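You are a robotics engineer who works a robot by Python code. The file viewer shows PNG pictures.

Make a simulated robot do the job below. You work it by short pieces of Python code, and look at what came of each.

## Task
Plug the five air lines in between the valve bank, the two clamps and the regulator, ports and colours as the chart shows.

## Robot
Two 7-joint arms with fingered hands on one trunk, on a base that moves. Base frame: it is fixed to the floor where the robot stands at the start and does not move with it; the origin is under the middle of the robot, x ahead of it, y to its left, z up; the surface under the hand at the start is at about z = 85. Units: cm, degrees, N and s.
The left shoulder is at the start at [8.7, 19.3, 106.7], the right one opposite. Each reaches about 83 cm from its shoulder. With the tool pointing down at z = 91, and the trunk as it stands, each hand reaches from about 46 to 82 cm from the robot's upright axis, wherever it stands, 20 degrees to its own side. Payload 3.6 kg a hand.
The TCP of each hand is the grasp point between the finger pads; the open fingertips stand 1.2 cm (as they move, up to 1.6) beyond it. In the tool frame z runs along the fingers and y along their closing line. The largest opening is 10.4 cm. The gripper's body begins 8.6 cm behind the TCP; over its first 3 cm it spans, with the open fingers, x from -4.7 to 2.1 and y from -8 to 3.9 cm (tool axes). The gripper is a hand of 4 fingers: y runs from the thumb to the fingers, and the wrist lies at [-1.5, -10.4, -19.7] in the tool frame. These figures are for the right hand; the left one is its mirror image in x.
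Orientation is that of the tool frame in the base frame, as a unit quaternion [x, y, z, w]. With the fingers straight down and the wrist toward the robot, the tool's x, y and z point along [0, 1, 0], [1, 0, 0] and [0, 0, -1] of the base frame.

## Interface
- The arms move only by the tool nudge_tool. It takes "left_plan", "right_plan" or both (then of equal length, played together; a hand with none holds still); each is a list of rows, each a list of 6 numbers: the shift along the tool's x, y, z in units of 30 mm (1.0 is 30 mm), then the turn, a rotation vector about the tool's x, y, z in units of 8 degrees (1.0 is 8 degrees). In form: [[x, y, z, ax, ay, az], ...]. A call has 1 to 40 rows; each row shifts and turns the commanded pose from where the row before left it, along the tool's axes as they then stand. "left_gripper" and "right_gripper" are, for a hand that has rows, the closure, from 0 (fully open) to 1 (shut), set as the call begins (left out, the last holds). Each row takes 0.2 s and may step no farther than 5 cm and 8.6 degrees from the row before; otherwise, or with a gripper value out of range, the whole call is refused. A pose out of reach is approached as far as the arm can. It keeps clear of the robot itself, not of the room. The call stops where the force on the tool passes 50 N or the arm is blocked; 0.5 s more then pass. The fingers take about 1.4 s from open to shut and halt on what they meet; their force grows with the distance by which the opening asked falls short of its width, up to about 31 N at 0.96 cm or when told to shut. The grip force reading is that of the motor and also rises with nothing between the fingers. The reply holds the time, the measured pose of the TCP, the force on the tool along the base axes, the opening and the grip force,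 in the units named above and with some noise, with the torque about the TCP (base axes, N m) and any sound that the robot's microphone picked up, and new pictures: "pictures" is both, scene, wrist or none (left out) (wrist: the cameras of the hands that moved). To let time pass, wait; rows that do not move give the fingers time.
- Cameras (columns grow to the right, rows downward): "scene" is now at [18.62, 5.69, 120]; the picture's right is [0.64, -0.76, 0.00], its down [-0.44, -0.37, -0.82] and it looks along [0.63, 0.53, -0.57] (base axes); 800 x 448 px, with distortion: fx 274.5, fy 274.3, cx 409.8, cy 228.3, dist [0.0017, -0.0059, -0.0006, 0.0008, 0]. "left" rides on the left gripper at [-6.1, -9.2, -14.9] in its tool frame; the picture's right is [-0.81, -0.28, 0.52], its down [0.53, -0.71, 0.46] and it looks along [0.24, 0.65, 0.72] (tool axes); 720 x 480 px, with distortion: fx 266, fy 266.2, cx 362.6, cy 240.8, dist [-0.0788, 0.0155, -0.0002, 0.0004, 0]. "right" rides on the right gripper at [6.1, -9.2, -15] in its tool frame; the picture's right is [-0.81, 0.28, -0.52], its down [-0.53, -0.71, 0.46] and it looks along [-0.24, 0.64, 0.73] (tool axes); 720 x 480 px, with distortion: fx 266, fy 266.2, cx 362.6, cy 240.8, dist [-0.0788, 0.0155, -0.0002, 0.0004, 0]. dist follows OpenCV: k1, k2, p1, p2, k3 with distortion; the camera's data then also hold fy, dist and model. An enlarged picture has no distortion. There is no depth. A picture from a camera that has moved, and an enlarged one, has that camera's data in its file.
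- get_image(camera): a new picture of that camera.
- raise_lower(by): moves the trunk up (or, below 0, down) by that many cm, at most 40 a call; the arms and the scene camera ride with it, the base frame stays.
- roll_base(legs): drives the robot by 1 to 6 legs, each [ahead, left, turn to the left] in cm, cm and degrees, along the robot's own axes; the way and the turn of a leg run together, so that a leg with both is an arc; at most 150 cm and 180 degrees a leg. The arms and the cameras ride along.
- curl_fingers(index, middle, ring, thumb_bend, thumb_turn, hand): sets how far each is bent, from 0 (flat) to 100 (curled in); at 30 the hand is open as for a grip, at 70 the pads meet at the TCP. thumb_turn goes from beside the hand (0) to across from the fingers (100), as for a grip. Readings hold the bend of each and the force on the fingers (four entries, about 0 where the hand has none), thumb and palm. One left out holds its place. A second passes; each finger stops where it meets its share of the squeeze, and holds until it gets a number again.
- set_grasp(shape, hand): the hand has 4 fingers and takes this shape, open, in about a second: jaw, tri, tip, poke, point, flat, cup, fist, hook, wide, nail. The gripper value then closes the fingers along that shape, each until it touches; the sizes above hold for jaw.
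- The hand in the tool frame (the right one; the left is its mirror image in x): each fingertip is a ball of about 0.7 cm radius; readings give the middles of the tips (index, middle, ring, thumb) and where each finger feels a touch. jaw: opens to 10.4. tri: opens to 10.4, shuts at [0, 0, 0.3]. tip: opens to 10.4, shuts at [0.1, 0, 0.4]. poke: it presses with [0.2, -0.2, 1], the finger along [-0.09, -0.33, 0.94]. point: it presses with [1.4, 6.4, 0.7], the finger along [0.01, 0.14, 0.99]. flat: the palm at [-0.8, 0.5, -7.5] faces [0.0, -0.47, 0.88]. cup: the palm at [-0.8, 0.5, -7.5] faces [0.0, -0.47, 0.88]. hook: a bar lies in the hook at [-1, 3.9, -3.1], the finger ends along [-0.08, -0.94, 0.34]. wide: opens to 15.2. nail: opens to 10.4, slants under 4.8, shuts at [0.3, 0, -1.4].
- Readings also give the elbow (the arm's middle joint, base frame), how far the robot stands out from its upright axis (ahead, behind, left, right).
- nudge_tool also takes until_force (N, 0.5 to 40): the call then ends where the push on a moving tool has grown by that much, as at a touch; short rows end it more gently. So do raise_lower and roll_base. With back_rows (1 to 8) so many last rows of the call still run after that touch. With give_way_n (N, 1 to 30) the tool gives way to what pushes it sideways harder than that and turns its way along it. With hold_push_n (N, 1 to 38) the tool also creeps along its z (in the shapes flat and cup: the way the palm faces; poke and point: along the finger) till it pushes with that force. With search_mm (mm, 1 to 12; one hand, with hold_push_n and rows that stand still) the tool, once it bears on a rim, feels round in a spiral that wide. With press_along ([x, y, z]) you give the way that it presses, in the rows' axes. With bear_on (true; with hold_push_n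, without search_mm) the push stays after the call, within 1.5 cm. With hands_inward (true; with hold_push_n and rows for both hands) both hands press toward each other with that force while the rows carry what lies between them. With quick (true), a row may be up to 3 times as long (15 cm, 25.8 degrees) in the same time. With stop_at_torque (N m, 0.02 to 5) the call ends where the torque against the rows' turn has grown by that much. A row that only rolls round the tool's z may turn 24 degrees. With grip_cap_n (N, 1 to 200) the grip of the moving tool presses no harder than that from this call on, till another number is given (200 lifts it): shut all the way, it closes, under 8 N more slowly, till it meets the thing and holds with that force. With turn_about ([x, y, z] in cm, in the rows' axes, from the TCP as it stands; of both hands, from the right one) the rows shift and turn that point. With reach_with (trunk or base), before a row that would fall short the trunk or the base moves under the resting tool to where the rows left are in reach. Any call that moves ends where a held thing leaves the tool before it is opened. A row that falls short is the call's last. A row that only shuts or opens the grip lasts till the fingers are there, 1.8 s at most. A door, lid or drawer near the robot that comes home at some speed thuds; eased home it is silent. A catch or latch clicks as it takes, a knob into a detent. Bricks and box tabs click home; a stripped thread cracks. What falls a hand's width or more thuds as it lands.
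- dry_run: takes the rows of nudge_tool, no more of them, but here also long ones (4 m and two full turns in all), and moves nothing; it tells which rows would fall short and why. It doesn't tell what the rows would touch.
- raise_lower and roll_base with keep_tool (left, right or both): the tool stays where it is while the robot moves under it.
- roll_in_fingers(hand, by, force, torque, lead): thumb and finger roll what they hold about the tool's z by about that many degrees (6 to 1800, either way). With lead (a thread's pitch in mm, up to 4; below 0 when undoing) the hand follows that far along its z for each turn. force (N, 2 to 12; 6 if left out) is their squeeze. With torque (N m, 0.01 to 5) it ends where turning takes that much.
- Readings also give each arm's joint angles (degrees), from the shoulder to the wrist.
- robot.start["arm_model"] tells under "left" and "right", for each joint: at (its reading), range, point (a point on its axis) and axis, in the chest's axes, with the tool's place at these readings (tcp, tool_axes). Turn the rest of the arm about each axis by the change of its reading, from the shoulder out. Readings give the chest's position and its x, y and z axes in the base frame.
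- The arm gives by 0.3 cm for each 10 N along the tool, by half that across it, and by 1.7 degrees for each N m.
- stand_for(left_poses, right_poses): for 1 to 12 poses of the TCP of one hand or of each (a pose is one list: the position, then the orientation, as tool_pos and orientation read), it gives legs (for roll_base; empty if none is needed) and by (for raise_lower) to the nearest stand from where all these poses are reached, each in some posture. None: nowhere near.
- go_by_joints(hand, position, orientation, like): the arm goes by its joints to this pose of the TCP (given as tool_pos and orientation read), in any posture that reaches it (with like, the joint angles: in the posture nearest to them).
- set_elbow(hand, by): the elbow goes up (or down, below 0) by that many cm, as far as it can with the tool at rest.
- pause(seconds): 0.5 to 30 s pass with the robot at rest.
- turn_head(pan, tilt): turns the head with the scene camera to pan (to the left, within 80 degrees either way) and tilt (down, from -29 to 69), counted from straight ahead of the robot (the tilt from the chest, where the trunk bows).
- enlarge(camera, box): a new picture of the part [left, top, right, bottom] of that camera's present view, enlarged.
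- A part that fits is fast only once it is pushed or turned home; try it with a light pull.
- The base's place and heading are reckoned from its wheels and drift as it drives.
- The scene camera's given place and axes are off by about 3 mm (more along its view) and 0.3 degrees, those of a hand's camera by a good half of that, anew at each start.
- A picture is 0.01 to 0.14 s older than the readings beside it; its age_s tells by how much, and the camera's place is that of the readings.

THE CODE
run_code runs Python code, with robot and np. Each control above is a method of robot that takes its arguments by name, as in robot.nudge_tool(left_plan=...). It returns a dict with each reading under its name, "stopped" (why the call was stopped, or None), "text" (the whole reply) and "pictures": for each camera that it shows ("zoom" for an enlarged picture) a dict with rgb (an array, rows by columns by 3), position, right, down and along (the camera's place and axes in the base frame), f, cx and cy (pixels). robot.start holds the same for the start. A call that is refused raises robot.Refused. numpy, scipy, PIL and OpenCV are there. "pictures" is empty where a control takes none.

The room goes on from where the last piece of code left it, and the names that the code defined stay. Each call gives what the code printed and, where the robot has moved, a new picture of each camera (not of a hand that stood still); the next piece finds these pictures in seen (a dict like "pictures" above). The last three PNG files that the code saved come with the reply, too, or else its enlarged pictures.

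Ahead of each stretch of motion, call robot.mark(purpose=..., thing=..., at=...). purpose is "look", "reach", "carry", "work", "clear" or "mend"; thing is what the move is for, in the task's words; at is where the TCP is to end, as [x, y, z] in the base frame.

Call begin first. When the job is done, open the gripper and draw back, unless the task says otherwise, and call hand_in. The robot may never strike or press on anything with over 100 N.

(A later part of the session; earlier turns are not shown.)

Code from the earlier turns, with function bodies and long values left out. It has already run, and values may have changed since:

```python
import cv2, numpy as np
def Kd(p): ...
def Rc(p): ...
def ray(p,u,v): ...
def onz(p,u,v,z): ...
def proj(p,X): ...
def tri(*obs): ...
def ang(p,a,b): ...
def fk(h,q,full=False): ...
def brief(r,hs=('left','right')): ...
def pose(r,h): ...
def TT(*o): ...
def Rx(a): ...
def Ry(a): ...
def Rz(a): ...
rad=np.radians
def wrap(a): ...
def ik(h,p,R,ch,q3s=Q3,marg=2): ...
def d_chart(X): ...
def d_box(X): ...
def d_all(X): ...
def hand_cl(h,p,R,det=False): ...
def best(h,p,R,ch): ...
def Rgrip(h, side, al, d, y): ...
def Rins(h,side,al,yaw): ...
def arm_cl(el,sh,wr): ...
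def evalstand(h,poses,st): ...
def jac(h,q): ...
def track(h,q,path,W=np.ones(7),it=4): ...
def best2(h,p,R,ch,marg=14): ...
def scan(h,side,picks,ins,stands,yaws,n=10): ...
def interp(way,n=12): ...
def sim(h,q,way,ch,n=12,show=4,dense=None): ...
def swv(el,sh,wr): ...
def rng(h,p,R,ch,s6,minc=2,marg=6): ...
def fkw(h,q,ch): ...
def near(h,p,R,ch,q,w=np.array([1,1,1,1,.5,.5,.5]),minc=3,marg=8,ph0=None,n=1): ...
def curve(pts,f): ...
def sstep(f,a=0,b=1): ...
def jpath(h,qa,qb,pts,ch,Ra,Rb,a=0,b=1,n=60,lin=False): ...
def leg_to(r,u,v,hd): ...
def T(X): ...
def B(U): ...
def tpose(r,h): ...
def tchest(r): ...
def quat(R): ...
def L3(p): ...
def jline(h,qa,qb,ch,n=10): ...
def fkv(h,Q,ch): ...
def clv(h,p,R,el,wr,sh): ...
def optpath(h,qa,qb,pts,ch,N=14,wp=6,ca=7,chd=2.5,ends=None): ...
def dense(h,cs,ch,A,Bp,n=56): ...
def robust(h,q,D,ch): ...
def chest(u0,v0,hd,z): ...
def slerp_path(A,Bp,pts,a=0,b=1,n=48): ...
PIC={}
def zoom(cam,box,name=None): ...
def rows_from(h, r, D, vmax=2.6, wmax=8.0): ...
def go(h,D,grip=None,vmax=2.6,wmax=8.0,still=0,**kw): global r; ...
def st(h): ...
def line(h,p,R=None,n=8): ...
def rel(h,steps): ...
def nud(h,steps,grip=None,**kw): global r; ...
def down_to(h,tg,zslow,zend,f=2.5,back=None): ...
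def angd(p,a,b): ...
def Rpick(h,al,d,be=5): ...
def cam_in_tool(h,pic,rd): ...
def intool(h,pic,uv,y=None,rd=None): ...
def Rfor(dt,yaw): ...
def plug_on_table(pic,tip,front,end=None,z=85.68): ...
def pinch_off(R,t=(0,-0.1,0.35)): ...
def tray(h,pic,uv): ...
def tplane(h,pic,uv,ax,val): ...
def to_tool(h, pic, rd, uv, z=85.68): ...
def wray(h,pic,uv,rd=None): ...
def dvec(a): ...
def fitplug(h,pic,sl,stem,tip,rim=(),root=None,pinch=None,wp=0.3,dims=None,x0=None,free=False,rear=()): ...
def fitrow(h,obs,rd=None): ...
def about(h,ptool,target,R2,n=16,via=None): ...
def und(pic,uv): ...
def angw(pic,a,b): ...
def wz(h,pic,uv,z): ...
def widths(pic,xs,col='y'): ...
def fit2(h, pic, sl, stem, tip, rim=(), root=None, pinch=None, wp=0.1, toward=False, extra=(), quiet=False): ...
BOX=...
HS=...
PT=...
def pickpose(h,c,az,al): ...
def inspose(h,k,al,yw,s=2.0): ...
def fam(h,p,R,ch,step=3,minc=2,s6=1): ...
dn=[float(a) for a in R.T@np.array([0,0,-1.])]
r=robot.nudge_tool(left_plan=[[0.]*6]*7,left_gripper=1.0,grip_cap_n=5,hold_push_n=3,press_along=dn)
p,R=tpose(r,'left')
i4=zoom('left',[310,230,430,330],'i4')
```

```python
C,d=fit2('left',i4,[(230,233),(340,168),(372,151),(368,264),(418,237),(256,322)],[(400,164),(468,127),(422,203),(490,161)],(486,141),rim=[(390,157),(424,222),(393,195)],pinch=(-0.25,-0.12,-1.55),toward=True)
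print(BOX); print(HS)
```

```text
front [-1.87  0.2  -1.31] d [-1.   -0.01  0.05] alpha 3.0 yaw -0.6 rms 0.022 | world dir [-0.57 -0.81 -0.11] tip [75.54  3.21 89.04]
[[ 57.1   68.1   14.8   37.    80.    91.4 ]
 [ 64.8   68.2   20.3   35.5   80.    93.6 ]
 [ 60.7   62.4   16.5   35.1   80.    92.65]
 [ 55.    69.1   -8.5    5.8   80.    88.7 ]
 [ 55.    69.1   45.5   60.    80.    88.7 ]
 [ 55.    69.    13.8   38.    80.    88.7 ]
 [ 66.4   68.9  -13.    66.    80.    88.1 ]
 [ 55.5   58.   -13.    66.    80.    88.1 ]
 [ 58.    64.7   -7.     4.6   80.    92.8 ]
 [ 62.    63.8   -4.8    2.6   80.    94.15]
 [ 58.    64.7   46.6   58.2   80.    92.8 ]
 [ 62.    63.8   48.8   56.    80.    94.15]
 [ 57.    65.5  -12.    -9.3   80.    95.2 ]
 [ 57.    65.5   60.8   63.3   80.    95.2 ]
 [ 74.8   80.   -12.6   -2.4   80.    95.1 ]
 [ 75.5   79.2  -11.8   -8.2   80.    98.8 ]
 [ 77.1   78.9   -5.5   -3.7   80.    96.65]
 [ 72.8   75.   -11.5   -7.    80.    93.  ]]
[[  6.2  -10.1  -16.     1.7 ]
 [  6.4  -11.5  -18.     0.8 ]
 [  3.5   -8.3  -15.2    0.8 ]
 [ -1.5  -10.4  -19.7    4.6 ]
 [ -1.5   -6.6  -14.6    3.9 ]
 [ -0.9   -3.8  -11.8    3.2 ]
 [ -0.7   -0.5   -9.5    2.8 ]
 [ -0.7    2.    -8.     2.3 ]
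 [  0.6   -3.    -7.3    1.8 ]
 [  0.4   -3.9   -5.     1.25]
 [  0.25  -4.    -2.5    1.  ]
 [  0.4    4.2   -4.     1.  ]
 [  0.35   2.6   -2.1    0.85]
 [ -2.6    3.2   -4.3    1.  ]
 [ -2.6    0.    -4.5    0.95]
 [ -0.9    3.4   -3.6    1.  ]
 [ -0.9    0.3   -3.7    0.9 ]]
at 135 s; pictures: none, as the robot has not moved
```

```python
np.set_printoptions(linewidth=200,suppress=True,precision=2)
Ct=np.array([-1.95,0.03,-1.5]);dt=np.array([-1,-0.01,0.05]);dt/=np.linalg.norm(dt)
PIN=np.array([-0.25,-0.1,-1.55])
for al in(3,10,20,30):
  for yw in(-165,-175,-185,-195,-210):
    out=[]
    for s in(1.44,0.7,0.1):
        R=Rins('left',1,al,yw);p=PT['4']+[0,0,s+1.7]-R@PIN
        c=hand_cl('left',p,R,True);out.append('%5.1f(%2d) cam %4.1f'%(c[3:].min(),c[3:].argmin()+3,c[:3].min()))
    print(al,yw,out)
print(list(PIC.keys()))
```

```text
3 -165 ['  0.7( 4) cam -0.3', ' -0.0( 4) cam -0.5', ' -0.6( 4) cam -1.0']
3 -175 ['  0.5( 8) cam -0.2', ' -0.2( 8) cam -0.2', ' -0.6( 5) cam -0.4']
3 -185 ['  0.3( 8) cam  1.9', ' -0.4( 8) cam  1.9', ' -1.0( 8) cam  1.9']
3 -195 ['  0.3( 8) cam  3.9', ' -0.4( 8) cam  3.1', ' -1.0( 8) cam  2.5']
3 -210 ['  0.3( 8) cam  3.9', ' -0.4( 8) cam  3.1', ' -1.0( 8) cam  2.5']
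10 -165 ['  1.3(10) cam  0.5', '  0.6(10) cam  0.2', ' -0.0(10) cam  0.2']
10 -175 ['  1.2( 8) cam  0.7', '  0.5( 8) cam  0.2', ' -0.1( 8) cam -0.0']
10 -185 ['  1.0( 8) cam  2.2', '  0.3( 8) cam  2.0', ' -0.3( 8) cam  1.9']
10 -195 ['  1.0( 8) cam  4.3', '  0.3( 8) cam  4.1', ' -0.3( 8) cam  4.1']
10 -210 ['  1.0( 8) cam  5.7', '  0.3( 8) cam  5.0', ' -0.3( 8) cam  4.4']
20 -165 ['  1.5(10) cam  2.3', '  0.8(10) cam  2.0', '  0.2(10) cam  1.6']
20 -175 ['  1.5(10) cam  1.8', '  0.8(10) cam  1.6', '  0.2(10) cam  1.5']
20 -185 ['  1.5(10) cam  3.3', '  0.8(10) cam  3.1', '  0.2(10) cam  2.9']
20 -195 ['  1.5(10) cam  5.4', '  0.8(10) cam  5.0', '  0.2(10) cam  4.7']
20 -210 ['  1.5(10) cam  7.5', '  0.8(10) cam  7.2', '  0.2(10) cam  7.0']
30 -165 ['  1.6(10) cam  3.9', '  0.9(10) cam  3.3', '  0.3(10) cam  2.9']
30 -175 ['  1.6(10) cam  3.5', '  0.9(10) cam  3.0', '  0.3(10) cam  2.5']
30 -185 ['  1.6(10) cam  4.6', '  0.9(10) cam  4.2', '  0.3(10) cam  3.8']
30 -195 ['  1.6(10) cam  6.5', '  0.9(10) cam  6.1', '  0.3(10) cam  5.9']
30 -210 ['  1.6(10) cam  8.7', '  0.9(10) cam  8.2', '  0.3(10) cam  7.9']
['top1', 'a1', 'a2', 'a3', 'a4', 'a5', 'a6', 'a7', 'a8', 'a9', 'a10', 'a11', 'b1', 'b2', 'b3', 'b4', 'b5', 'b6', 'b7', 'b8', 'b9', 'b10', 'b11', 'c1', 'c2', 'c3', 'c4', 'c5', 'd1', 'd2', 'd3', 'd4', 'e1', 'e2', 'e3', 'e4', 'e5', 'e6', 'f1', 'g1', 'g2', 'g3', 'g4', 'g5', 'g6', 'g7', 'g8', 'g9', 'h1', 'h2', 'h3', 'h4', 'h5', 'h6', 'h7', 'h8', 'i1', 'i2', 'i3', 'i4']
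at 135 s; pictures: none, as the robot has not moved
```

```python
from PIL import Image, ImageDraw
ks=list(PIC.keys())
W,H=240,160
sheet=Image.new('RGB',(W*8,H*8))
for i,k in enumerate(ks[:64]):
    im=Image.fromarray(np.array(PIC[k]['rgb'],dtype=np.uint8)).resize((W,H));ImageDraw.Draw(im).text((3,3),k,fill=(255,0,255));sheet.paste(im,((i%8)*W,(i//8)*H))
sheet.save('sheet.png')
```

```text
at 135 s; pictures: sheet.png
```

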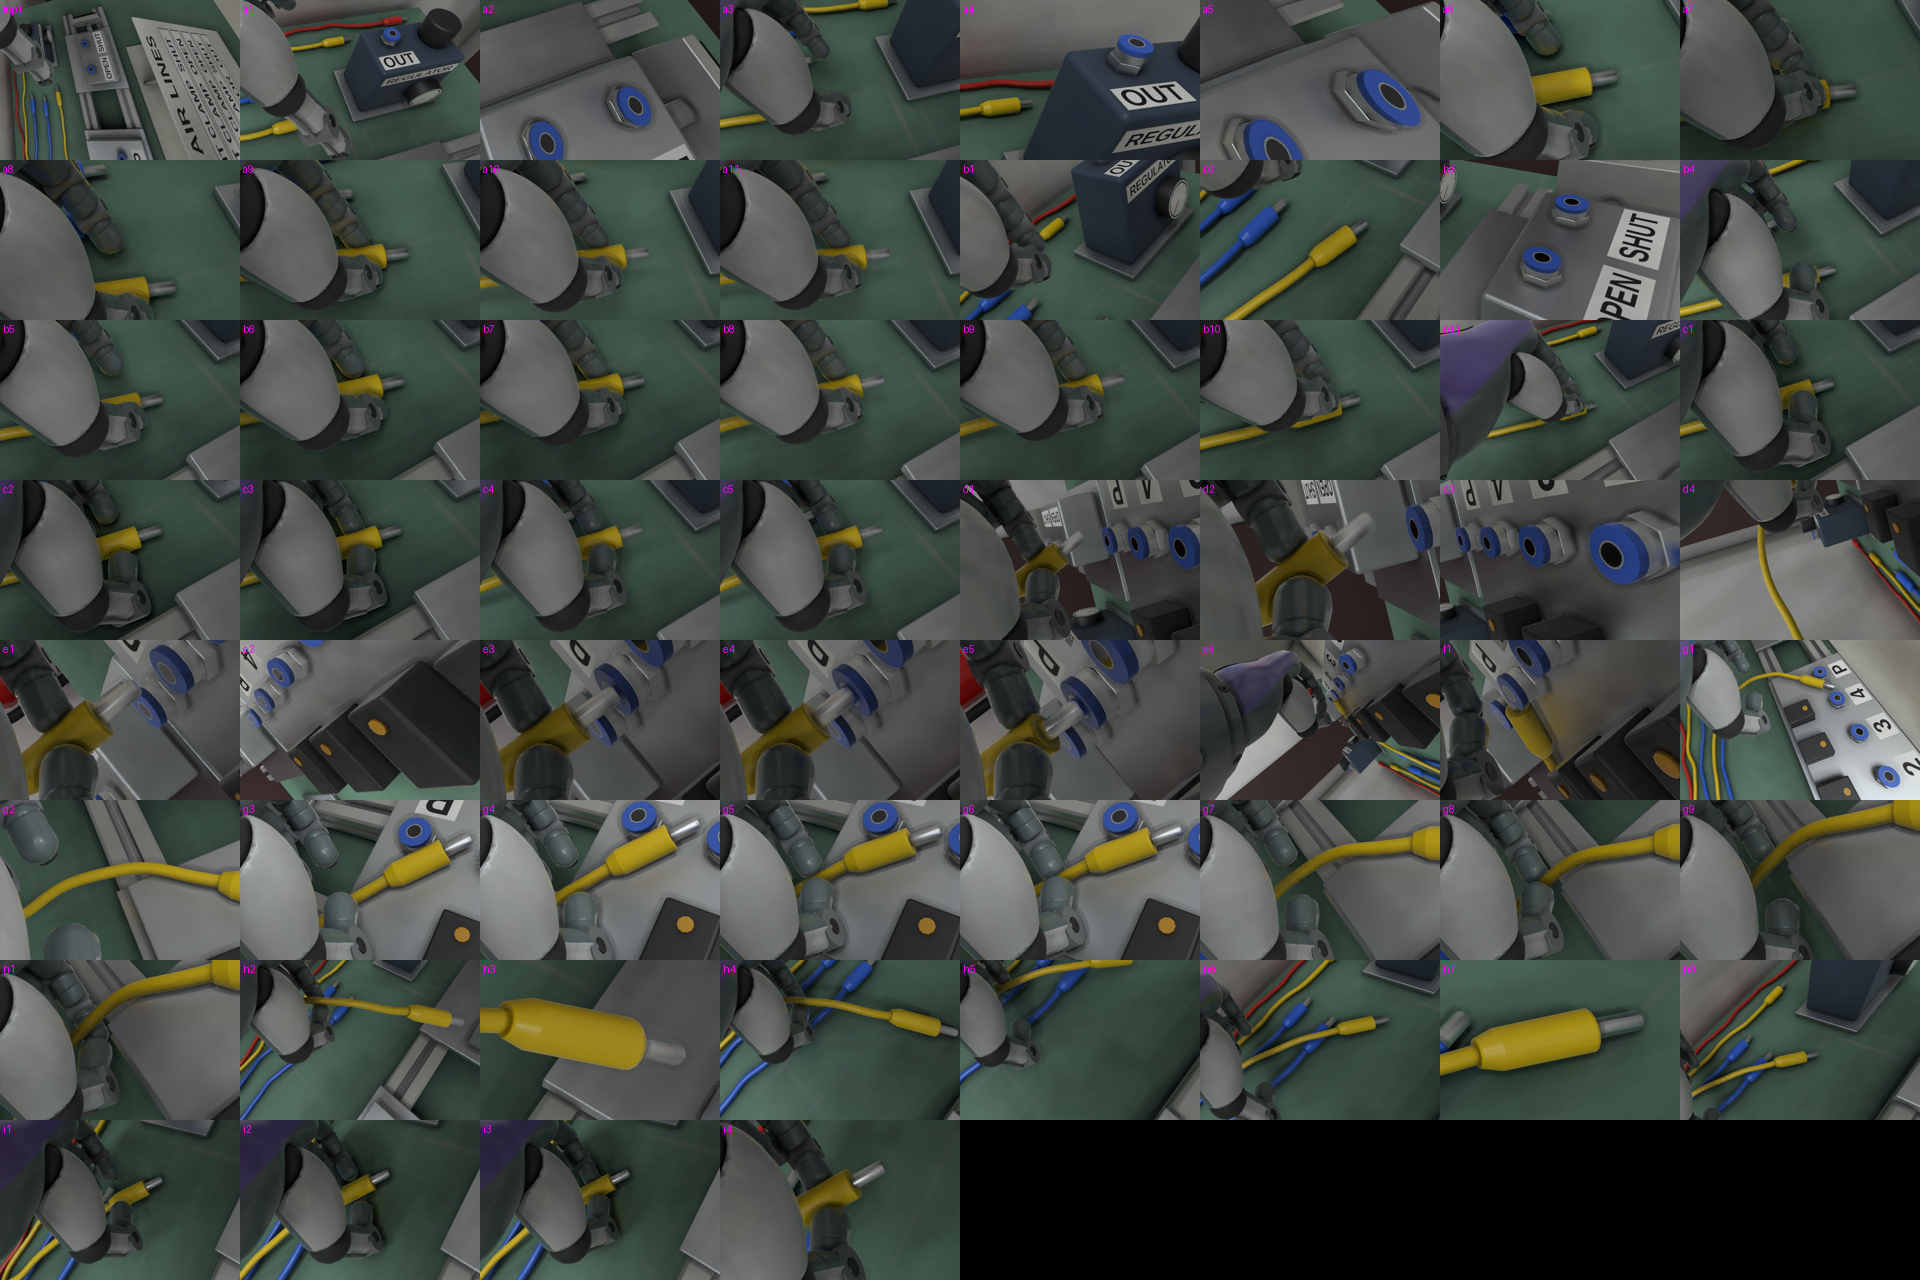

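```python
ch=tchest(r);p,R=tpose(r,'left');q=np.array(r['left_joint angles'])
R1=Rfor(dt,-188);ph=PT['4']+[0,0,1.44+4.0]-R1@Ct
print(ph,R1)
for via in ([[74,11,97],[66,17.5,102]],[[75,10,96],[67,16,101.5]]):
  for a,b in((0.05,0.95),(0.1,0.9)):
    D=slerp_path(R,R1,[p]+[np.array(v,float) for v in via]+[ph],a,b)
    D2=D+[(ph-[0,0,k*0.5],R1) for k in range(1,9)]
    print(via,a,b);robust('left',q,D2,ch)
```

```text
[61.38 19.98 99.94] [[ 0.   -0.99 -0.14]
 [-0.05  0.14 -0.99]
 [ 1.    0.01 -0.05]]
[[74, 11, 97], [66, 17.5, 102]] 0.05 0.95
  end [-27 100 -49  81  40 105 -84] [ 64.  33. 125.] min arm 5.8 hand 0.3 maxerr [0. 0.]
  end [-27 100 -50  81  40 105 -84] [ 64.  33. 125.] min arm 5.8 hand 0.3 maxerr [0. 0.]
  end [-39 102 -42  81  43 107 -86] [ 65.  32. 125.] min arm 5.8 hand 0.3 maxerr [0. 0.]
[[74, 11, 97], [66, 17.5, 102]] 0.1 0.9
  end [-28 100 -49  81  40 105 -84] [ 64.  33. 125.] min arm 5.8 hand 0.3 maxerr [0. 0.]
  end [-27 100 -49  81  40 105 -84] [ 64.  33. 125.] min arm 5.8 hand 0.3 maxerr [0. 0.]
  end [-38 102 -42  81  43 107 -86] [ 65.  32. 125.] min arm 5.8 hand 0.3 maxerr [0. 0.]
[[75, 10, 96], [67, 16, 101.5]] 0.05 0.95
  end [-32 101 -46  81  41 106 -85] [ 64.  33. 125.] min arm 5.8 hand 0.3 maxerr [0. 0.]
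  end [-31 101 -46  81  41 106 -85] [ 64.  33. 125.] min arm 5.8 hand 0.3 maxerr [0. 0.]
  end [-43 104 -39  81  44 108 -88] [ 65.  31. 125.] min arm 5.7 hand 0.3 maxerr [0. 0.]
[[75, 10, 96], [67, 16, 101.5]] 0.1 0.9
  end [-33 101 -46  81  41 106 -85] [ 64.  33. 125.] min arm 5.8 hand 0.3 maxerr [0. 0.]
  end [-32 101 -46  81  41 106 -85] [ 64.  33. 125.] min arm 5.8 hand 0.3 maxerr [0. 0.]
  end [-42 103 -40  81  44 108 -87] [ 65.  31. 125.] min arm 5.7 hand 0.3 maxerr [0. 0.]
at 135 s; pictures: none, as the robot has not moved
```

```python
D=slerp_path(R,R1,[p,np.array([74,11,97.]),np.array([66,17.5,102.]),ph],0.05,0.95)
robot.mark(purpose='carry',thing='yellow air line to valve bank port 4',at=L3(ph))
go('left',D,vmax=2.0,wmax=6.5);print(r['left_touch'])
j1=zoom('left',[310,200,490,320],'j1')
```

```text
t 141.3 stop None | p [61.28 19.78 99.88] F [-0.2 -0.1  0.2] open 0.63 ff 9.0 [0.0, 0.1, 0.0, 0.1, 0.0, 0.1]
   idx [-0.48  0.54 -1.58] thb [-0.28 -0.97 -1.67] q [-14 106 -64  88  40 106 -84] elb [ 64.  32. 129.]
Traceback (most recent call last):
  File "code114", line 3, in <module>
    go('left',D,vmax=2.0,wmax=6.5);print(r['left_touch'])
                                         ~^^^^^^^^^^^^^^
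KeyError: 'left_touch'
at 141 s; pictures: scene, left
```

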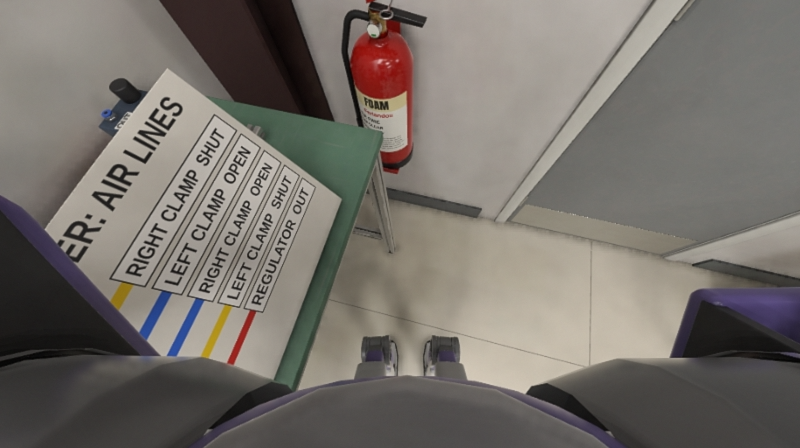

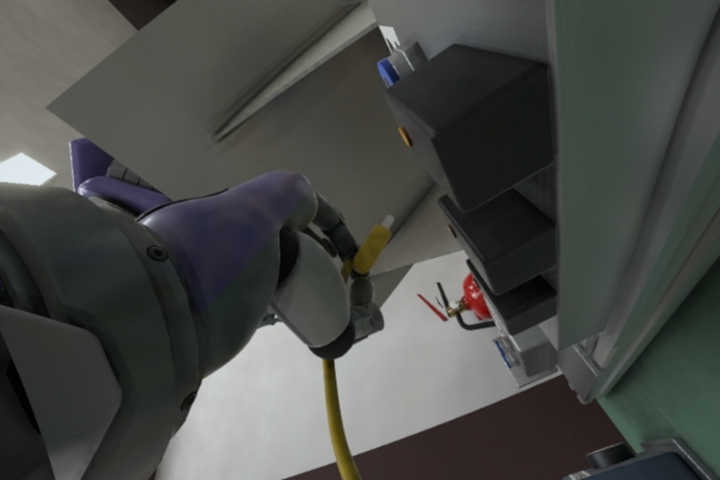

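```python
print(r['text'])
j1=zoom('left',[300,190,450,310],'j1')
j2=zoom('left',[240,280,480,480],'j2')
rr=robot.get_image(camera='right')['pictures']['right'];Image.fromarray(np.array(rr['rgb'],dtype=np.uint8)).save('rr.png')
Image.fromarray(np.array(j1['rgb'],dtype=np.uint8)).save('j1.png');Image.fromarray(np.array(j2['rgb'],dtype=np.uint8)).save('j2.png')
```

```text
clock: 141.3
left_tool_pos: [57.95, 27.9, 99.88]
left_orientation: [0.517, -0.507, 0.486, 0.489]
left_contact_force: [-0.2, -0.1, 0.2]
left_torque: [0.0, -0.04, 0.0]
left_opening: 0.63
left_finger_force: 9.0
left_shape: nail
left_bend: [77.0, 100.0, 100.0, 50.0, 100.0]
left_finger forces: [0.0, 0.1, 0.0, 0.1, 0.0, 0.1]
left_fingertips: [[-0.48, 0.54, -1.58], [0.76, -0.18, -5.94], [2.5, -0.37, -6.45], [-0.28, -0.97, -1.67]]
left_joint angles: [-13.5, 106.0, -64.3, 87.6, 40.4, 105.9, -84.4]
left_elbow: [59.0, 40.72, 128.6]
right_tool_pos: [27.53, -6.57, 139.66]
right_orientation: [0.982, 0.188, -0.001, 0.002]
right_contact_force: [0.0, 0.3, 0.5]
right_torque: [0.02, 0.04, -0.02]
right_opening: 10.42
right_finger_force: 0.1
right_shape: tip
right_bend: [30.0, 93.0, 95.0, 30.0, 97.0]
right_finger forces: [0.0, 0.0, 0.0, 0.1, 0.0, 0.0]
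right_fingertips: [[-0.01, 5.81, 0.21], [-0.88, -0.24, -4.68], [-2.45, -0.73, -5.52], [-0.02, -6.05, 0.18]]
right_joint angles: [147.8, 11.6, -68.5, 83.7, -92.0, 111.5, -108.3]
right_elbow: [-1.44, -3.99, 144.2]
left joints allow a turn about the tool's z of: [80.0, -20.0]
trunk travel left (down, up): [-46.9, 6.7]
robot x, y, heading: [9.12, 31.02, -68.1]
stands out: [48.7, 26.0, 67.8, 30.0]
chest position: [10.23, 28.4, 125.16]
chest axes: [[0.3448, -0.8726, -0.3458], [0.93, 0.3675, 0.0], [0.1271, -0.3216, 0.9383]]
head pan, tilt: [-0.1, 68.8]
at 144 s; pictures: rr.png, j1.png, j2.png
```

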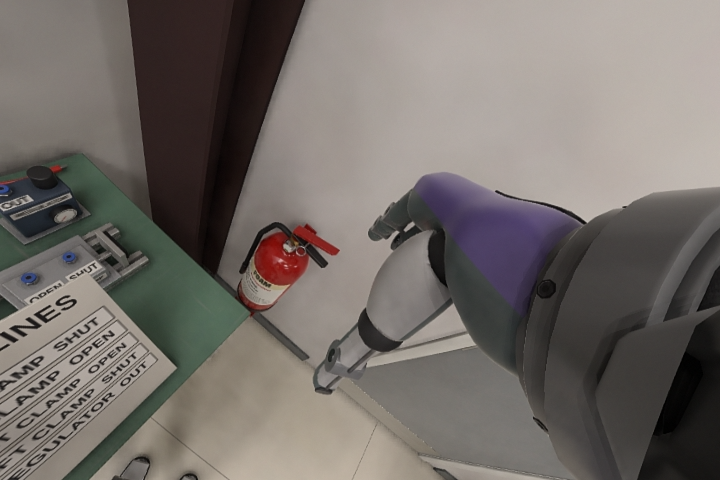

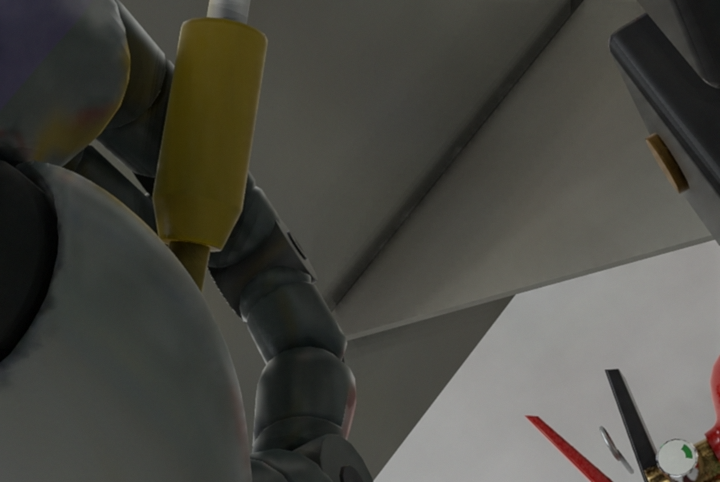

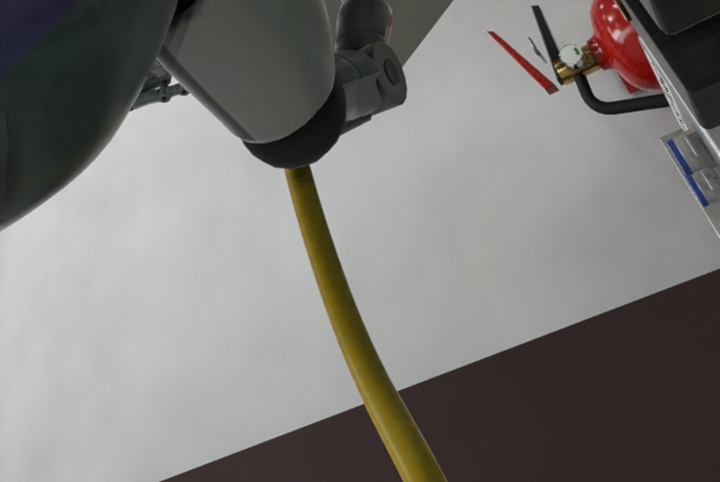

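```python
import time
lp=robot.get_image(camera='left')['pictures']['left'];Image.fromarray(np.array(lp['rgb'],dtype=np.uint8)).save('lp.png')
j3=zoom('left',[280,160,430,300],'j3')
Image.fromarray(np.array(j3['rgb'],dtype=np.uint8)).save('j3.png')
Image.fromarray(np.array(PIC['e3']['rgb'],dtype=np.uint8)).save('e3.png')
```

```text
at 147 s; pictures: lp.png, j3.png, e3.png
```

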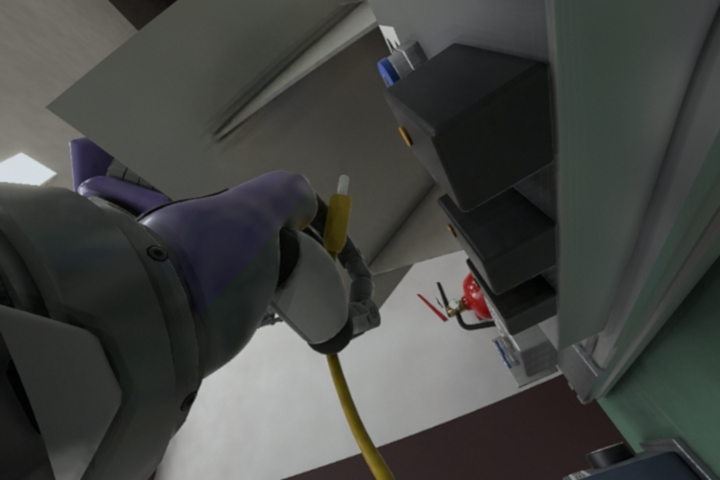

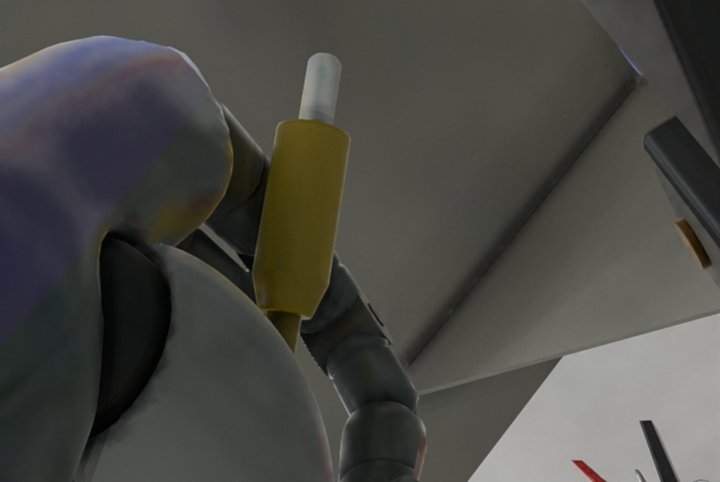

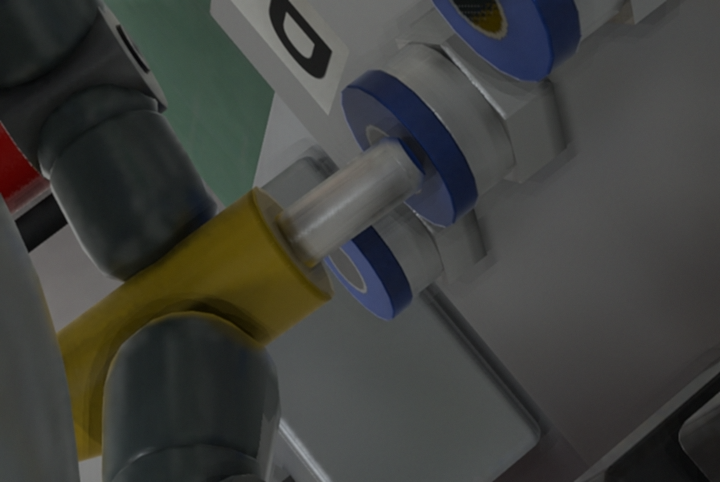

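```python
ch=tchest(r);p,R=tpose(r,'left');q=np.array(r['left_joint angles'])
for az in(-90,-105,-120,-135):
  for al in (3,12):
    pp,R2=pickpose('left',(73.8,13,87.6),az,al)
    D=slerp_path(R,R2,[p,np.array([66,18,101.]),np.array([72.5,15,95.]),pp],0.05,0.9)
    p3,R3=pickpose('left',np.array([73.8,13,86.05])+3.5*np.array([np.cos(rad(az)),np.sin(rad(az)),0]),az,3)
    D2=D+interp([D[-1],(p3,R3)],6)
    print(az,al,pp);robust('left',q,D2,ch)
```

```text
-90 3 [73.86 13.17 86.13]
  end [ -33  121  -12  107 -144   44  -23] [ 63.  22. 131.] min arm 4.8 hand -0.1 maxerr [0. 0.]
  end [ -31  116  -10  107 -144   47  -29] [ 64.  25. 130.] min arm 4.8 hand -0.1 maxerr [0. 0.]
  end [ -33  120  -12  107 -144   45  -24] [ 63.  23. 131.] min arm 4.9 hand -0.1 maxerr [0. 0.]
-90 12 [73.86 12.94 86.12]
  end [ -45  146  -25  107   21  -30 -161] [ 57.  11. 132.] min arm 5.2 hand -0.1 maxerr [0. 0.]
  end [ -43  141  -22  107   25  -32 -171] [ 58.  13. 133.] min arm 5.7 hand -0.1 maxerr [2.  0.6]
  end [ -45  145  -24  107   22  -30 -163] [ 57.  11. 132.] min arm 5.3 hand -0.1 maxerr [0. 0.]
-105 3 [73.9  13.15 86.13]
  end [-49 147 -35 107 164  35  43] [ 57.  10. 131.] min arm 4.8 hand -1.6 maxerr [2.8 0.9]
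  end [-49 147 -35 107 164  35  43] [ 57.  10. 131.] min arm 4.7 hand -1.6 maxerr [2.8 0.9]
  end [-49 147 -35 107 164  35  43] [ 57.  10. 131.] min arm 4.7 hand -1.6 maxerr [2.8 0.9]
-105 12 [73.84 12.93 86.12]
  end [-48 145 -35 107 164  35  42] [ 57.  11. 131.] min arm 5.7 hand -1.7 maxerr [3.2 1. ]
  end [-48 146 -35 107 163  35  43] [ 57.  11. 131.] min arm 5.7 hand -1.7 maxerr [3.2 1. ]
  end [-48 145 -35 107 164  35  42] [ 57.  11. 131.] min arm 5.7 hand -1.7 maxerr [3.2 1. ]
-120 3 [73.94 13.12 86.13]
  end [-39 134 -29 110 164  38  14] [ 60.  16. 133.] min arm 7.0 hand -1.0 maxerr [0. 0.]
  end [-39 134 -29 110 164  38  14] [ 60.  16. 133.] min arm 7.0 hand -1.0 maxerr [0. 0.]
  end [-40 135 -29 110 163  38  15] [ 60.  16. 133.] min arm 7.0 hand -1.0 maxerr [0. 0.]
-120 12 [73.82 12.92 86.12]
  end [-40 135 -29 110 163  38  16] [ 60.  16. 133.] min arm 7.0 hand -1.0 maxerr [0. 0.]
  end [-39 134 -29 110 164  38  14] [ 60.  16. 133.] min arm 7.1 hand -1.0 maxerr [0. 0.]
  end [-45 142 -31 110 159  41  27] [ 58.  13. 132.] min arm 6.3 hand -1.0 maxerr [0. 0.]
-135 3 [73.96 13.08 86.13]
  end [-33 126 -31 109 147  35   7] [ 62.  21. 133.] min arm 8.6 hand -1.0 maxerr [0. 0.]
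  end [-21 116 -32 109 156  29 -13] [ 63.  27. 132.] min arm 8.7 hand -1.0 maxerr [0. 0.]
  end [-41 135 -33 109 142  42  22] [ 60.  16. 132.] min arm 7.8 hand -1.0 maxerr [0. 0.]
-135 12 [73.8  12.92 86.12]
  end [-37 131 -32 109 144  39  15] [ 61.  18. 133.] min arm 8.3 hand -1.0 maxerr [0. 0.]
  end [-22 117 -32 109 155  30 -12] [ 63.  26. 132.] min arm 8.7 hand -1.0 maxerr [0. 0.]
  end [-50 144 -37 109 141  50  35] [ 58.  11. 131.] min arm 6.7 hand -1.0 maxerr [0. 0.]
at 147 s; pictures: none, as the robot has not moved
```

```python
pp,R2=pickpose('left',(77.0,16,88.2),-122,4)
D=slerp_path(R,R2,[p,np.array([66.5,19,101.]),np.array([74.5,17,95.]),pp],0.05,0.9)
robust('left',q,D,ch)
robot.mark(purpose='mend',thing='yellow air line, laid down for a new grip',at=L3(pp))
go('left',D,vmax=2.4,wmax=7.5)
k1=zoom('left',[280,190,480,340],'k1')
```

```text
end [-21 122 -45 105 144  30  15] [ 63.  25. 134.] min arm 8.4 hand 0.9 maxerr [0. 0.]
  end [-15 119 -46 105 148  28   8] [ 63.  27. 134.] min arm 8.4 hand 0.9 maxerr [0. 0.]
  end [-26 125 -44 105 142  33  23] [ 62.  23. 134.] min arm 8.5 hand 0.9 maxerr [0. 0.]
t 147.6 stop stopped in row 2 (left hand): the held thing left the tool; the commanded pose is now the measured one | p [61.46 19.93 99.99] F [ 0.5  0.4 -0.7] open 0.01 ff 9.3 [0.1, 0.1, 0.0, 0.0, 0.0, 0.0]
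   idx [-0.38  0.4  -1.29] thb [-0.18 -0.61 -1.35] q [-13 106 -64  87  40 106 -84] elb [ 64.  32. 129.]
at 148 s; pictures: scene, left, 219_zoom.png
```

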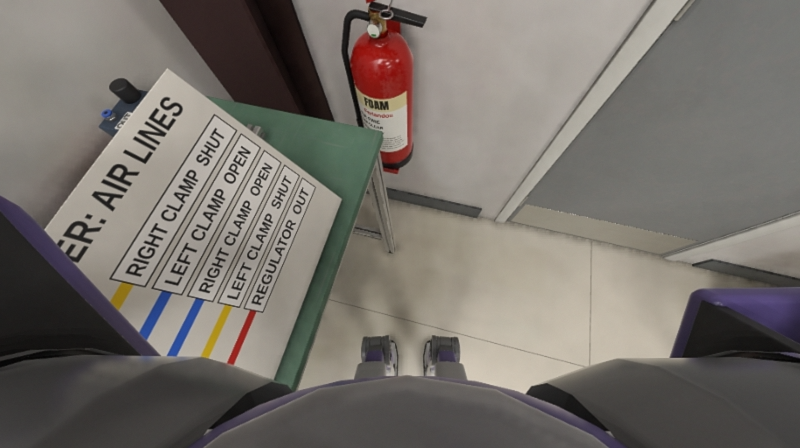

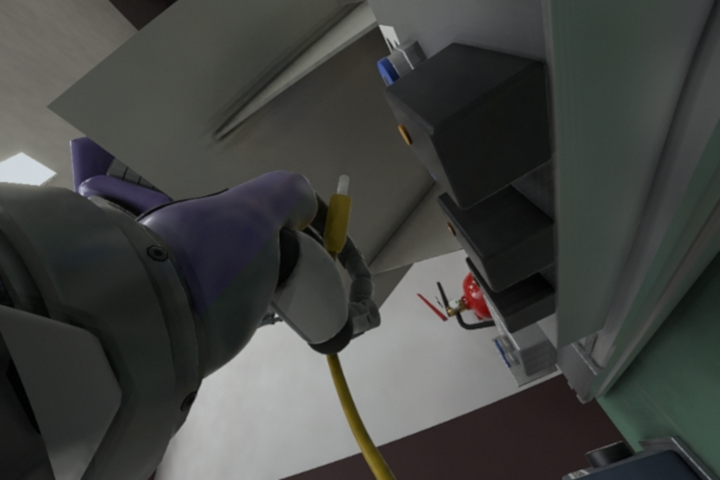

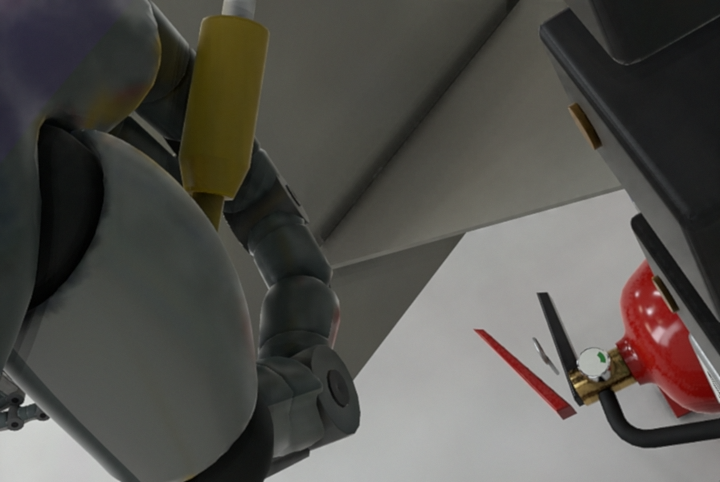

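```python
p,R=tpose(r,'left')
D=slerp_path(R,R2,[p,np.array([66.5,19,101.]),np.array([74.5,17,95.]),pp],0.05,0.9)
go('left',D,vmax=2.4,wmax=7.5)
k1=zoom('left',[280,190,480,340],'k1')
```

```text
t 155.4 stop None | p [77.18 16.1  86.48] F [-0.5 -0.3  0.7] open 0.01 ff 8.8 [0.0, 0.0, 0.1, 0.0, 0.0, 0.0]
   idx [-0.38  0.4  -1.29] thb [-0.18 -0.61 -1.35] q [-20 121 -44 105 146  29  13] elb [ 63.  26. 134.]
at 156 s; pictures: scene, left, 222_zoom.png
```

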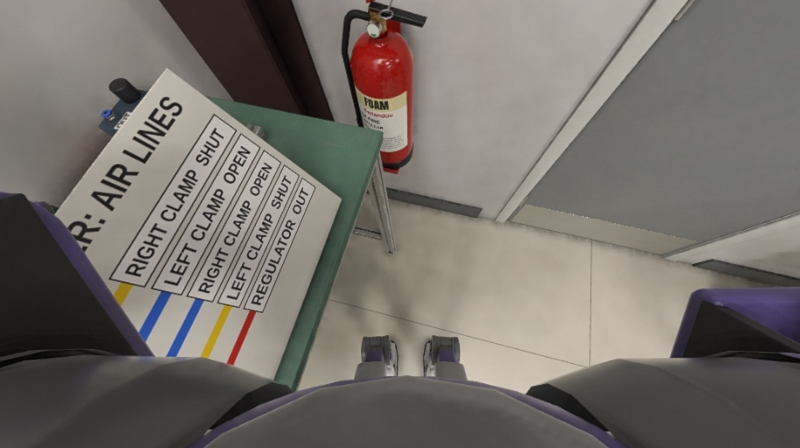

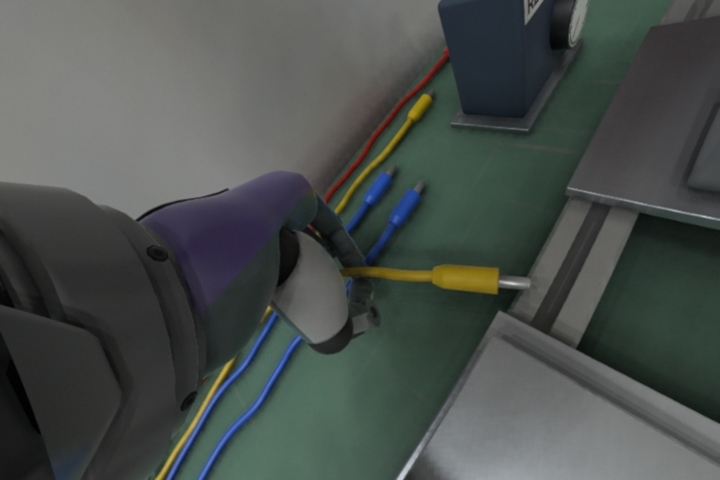

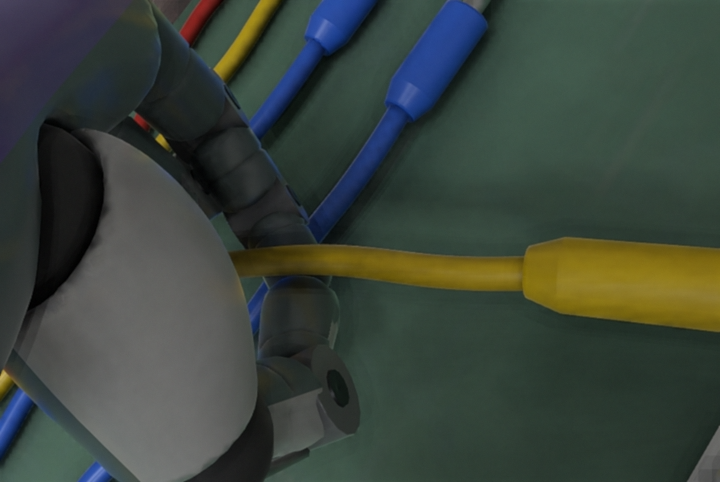

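```python
ch=tchest(r);p,R=tpose(r,'left');q=np.array(r['left_joint angles'])
pp,R2=pickpose('left',(78.3,10.0,87.3),-120,4)
D=line('left',pp,R2,8);robust('left',q,D,ch)
go('left',D,vmax=1.5)
k2=zoom('left',[300,190,500,340],'k2')
```

```text
end [-31 125 -30  98 157  24  11] [ 62.  22. 133.] min arm 10.6 hand 2.1 maxerr [0. 0.]
  end [-28 122 -30  98 163  23   2] [ 63.  23. 133.] min arm 10.5 hand 2.1 maxerr [0. 0.]
  end [-33 127 -31  98 154  26  16] [ 62.  20. 133.] min arm 10.6 hand 2.1 maxerr [0. 0.]
t 159.3 stop None | p [78.13 10.06 85.89] F [ 0.1 -0.7  0. ] open 0.01 ff 9.2 [0.0, 0.0, 0.1, 0.0, 0.0, 0.1]
   idx [-0.38  0.4  -1.29] thb [-0.18 -0.61 -1.35] q [-33 128 -31  99 154  25  17] elb [ 62.  20. 133.]
at 160 s; pictures: scene, left, 225_zoom.png
```

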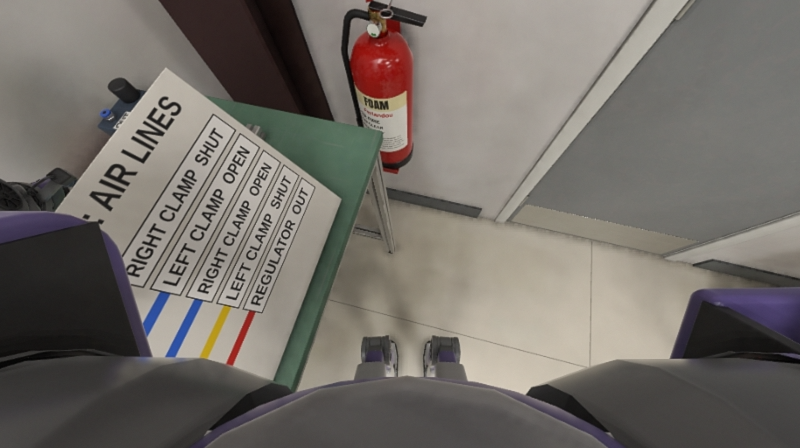

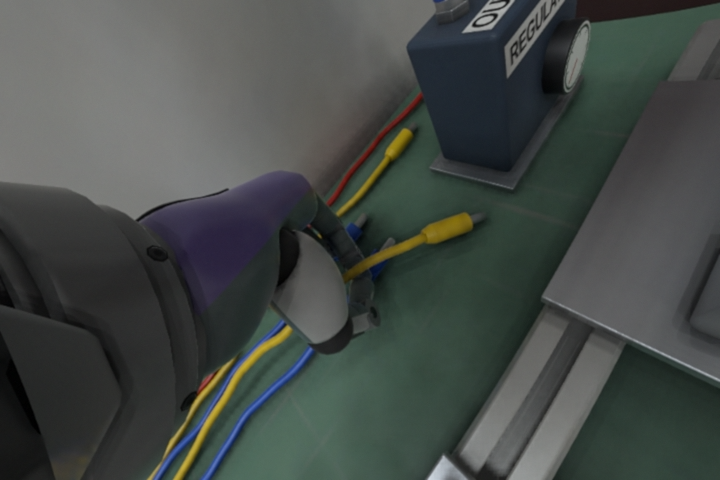

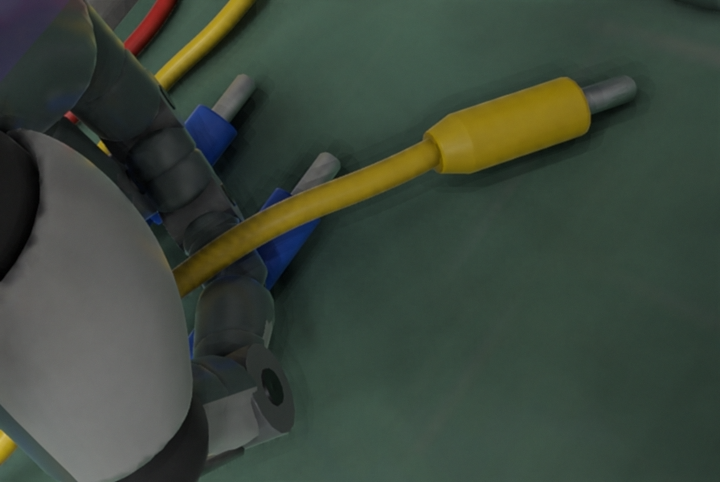

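```python
p,R=tpose(r,'left')
for z in(85.68,86.2):
  for nm,uv in(('front',(578,104)),('tip',(630,88)),('taper',(430,155))):
    x=to_tool('left',k2,r,uv,z);print(z,nm,np.round(x,2),np.round(p+R@x,2))
C,d=fit2('left',k2,[(455,113),(510,95),(562,78),(472,172),(530,153),(583,136)],[(590,86),(622,76),(594,113),(632,100)],(631,88),extra=[((438,158),3.3,0.36),((425,140),3.3,0.36)],rim=[(582,92),(590,120)],toward=False)
```

```text
85.68 front [-8.34  1.    0.79] [74.79  2.31 85.68]
85.68 tip [-9.33  0.73  0.86] [74.05  1.59 85.68]
85.68 taper [-5.21  1.73  0.57] [76.99  4.66 85.68]
86.2 front [-8.27  0.66  0.27] [74.55  2.58 86.2 ]
86.2 tip [-9.23  0.39  0.33] [73.84  1.88 86.2 ]
86.2 taper [-5.24  1.36  0.05] [76.68  4.85 86.2 ]
front [-8.25  1.21  1.07] d [-0.89  0.04  0.44] alpha 26.4 yaw 2.6 rms 0.013 | world dir [-0.43 -0.82 -0.38] tip [74.39  1.09 84.85]
at 160 s; pictures: none, as the robot has not moved
```

```python
nud('left',[[0,0,0]]*4+[[0,0,0.5],[0,0,0.7]],grip=0.5,grip_cap_n=20)
k3=zoom('left',[330,170,530,320],'k3')
```

```text
t 163.7 stop None | p [78.2  10.08 87.37] F [-0.3 -0.1 -0.7] open 5.13 ff 0.0 [0.0, 0.0, 0.0, 0.0, 0.1, 0.1]
   idx [ 0.01  3.34 -1.14] thb [ 0.04 -3.39 -1.18] q [-29 128 -34 100 153  25  17] elb [ 62.  21. 134.]
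at 164 s; pictures: scene, left, 228_zoom.png
```

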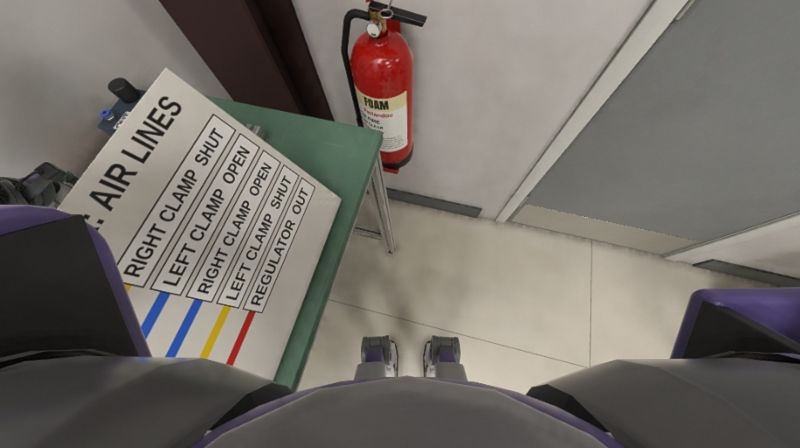

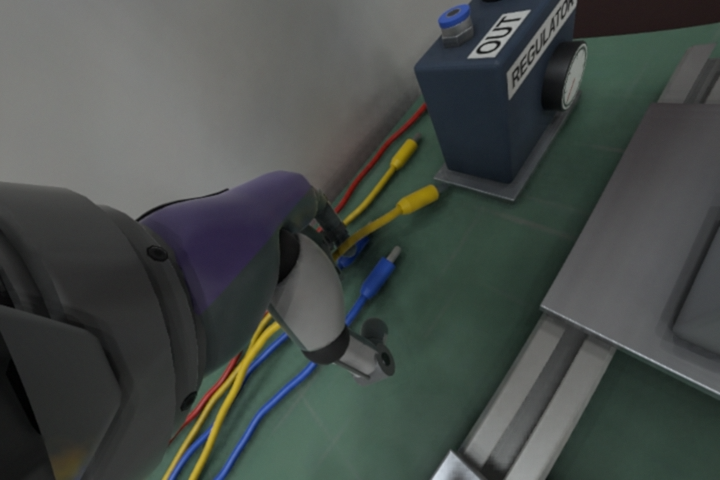

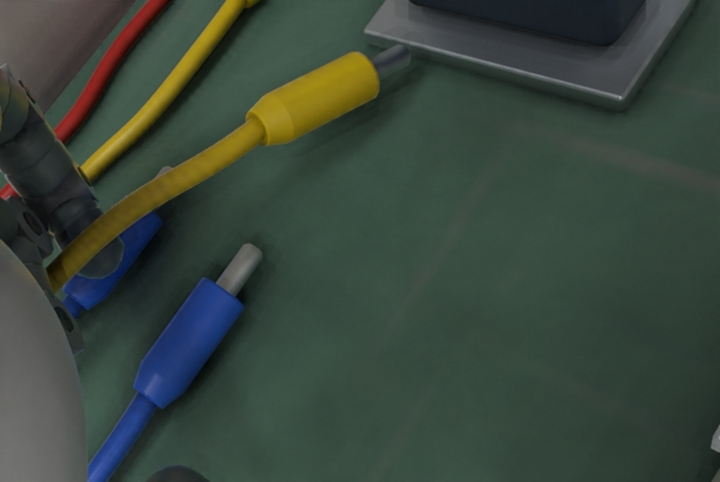

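```python
p,R=tpose(r,'left')
s=-R[:,1]*3.6+np.array([0,0,0.9])
print('thumb would be',p+s+R@np.array([0,-5.5,-0.5]))
nud('left',[s*0.15,s*0.3,s*0.35,s*0.2])
nud('left',[[0,0,0.1]]*3,grip=0.3)
k3=zoom('left',[330,170,530,320],'k3')
```

```text
thumb would be [70.36 14.69 88.8 ]
t 165.1 stop None | p [75.26 11.9  88.09] F [0.6 0.3 0. ] open 5.09 ff 0.2 [0.0, 0.1, 0.0, 0.0, 0.1, 0.1]
   idx [ 0.03  3.35 -1.2 ] thb [ 0.04 -3.39 -1.18] q [-26 131 -39 109 154  31  16] elb [ 61.  20. 136.]
t 166.3 stop None | p [75.26 11.9  88.47] F [ 0.1  0.5 -0.4] open 7.58 ff 0.1 [0.0, 0.1, 0.0, 0.1, 0.0, 0.0]
   idx [-0.03  4.32  0.47] thb [-0.04 -4.5   0.34] q [-26 131 -39 110 154  31  16] elb [ 61.  20. 136.]
at 166 s; pictures: scene, left, 232_zoom.png
```

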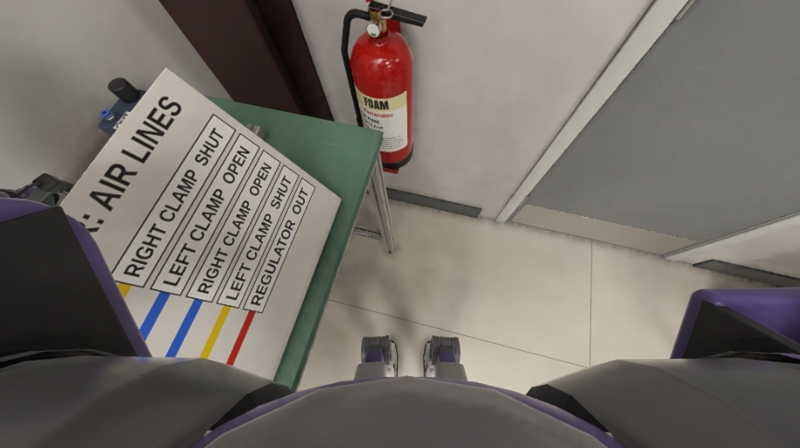

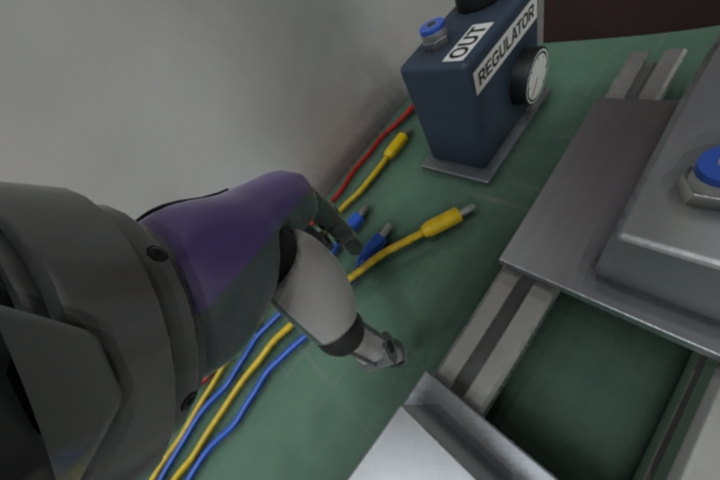

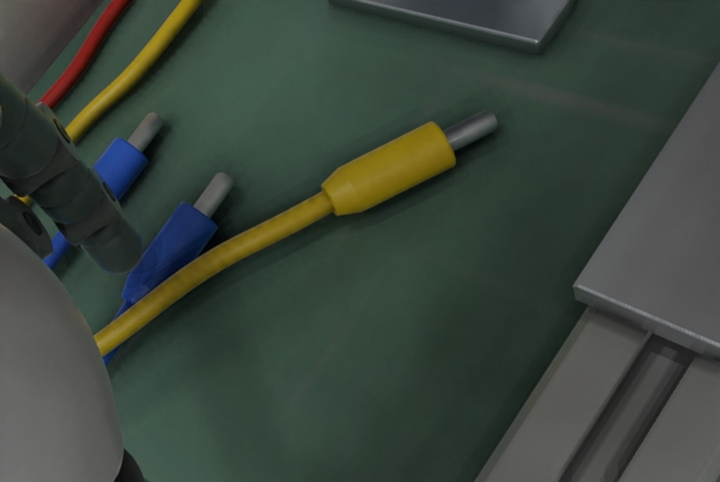

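```python
p,R=tpose(r,'left');ch=tchest(r);q=np.array(r['left_joint angles'])
W_={}
for nm,uv in(('front',(444,145)),('tip',(494,121)),('taper',(329,199))):
    x=to_tool('left',k3,r,uv,85.66);W_[nm]=p+R@x;print(nm,np.round(x,2),np.round(p+R@x,2))
dw=W_['tip']-W_['taper'];print(np.linalg.norm(dw),np.linalg.norm(W_['tip']-W_['front']));dw/=np.linalg.norm(dw);az=np.degrees(np.arctan2(dw[1],dw[0]));print(az)
c=W_['front']-2.15*dw+[0,0,0.4]
pg,Rg=pickpose('left',c,az,3);print(pg,hand_cl('left',pg,Rg,True))
D=slerp_path(R,Rg,[p,pg+[0,1.5,3],pg+[0,0,1.6]],0,0.8)+[(pg,Rg)];robust('left',q,D,ch)
```

```text
front [-8.42  3.88  3.39] [74.26  2.49 85.66]
tip [-9.73  3.76  3.48] [73.49  1.42 85.66]
taper [-5.27  4.2   3.17] [76.13  5.06 85.66]
4.499385170767686 1.3181188218501
-125.84588243320286
[75.67  4.34 84.59] [5.83 8.84 7.2  8.41 5.81 5.81 5.2  4.17 3.34 2.27 1.1  2.6  0.85 2.75 3.   2.14 2.34]
  end [-42 134 -23  97 158  26  16] [ 60.  16. 132.] min arm 9.4 hand 0.9 maxerr [0. 0.]
  end [-39 130 -20  97 164  24   5] [ 61.  18. 132.] min arm 9.8 hand 0.9 maxerr [0. 0.]
  end [-43 135 -23  97 157  26  18] [ 60.  15. 132.] min arm 9.3 hand 0.9 maxerr [0. 0.]
at 166 s; pictures: none, as the robot has not moved
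```

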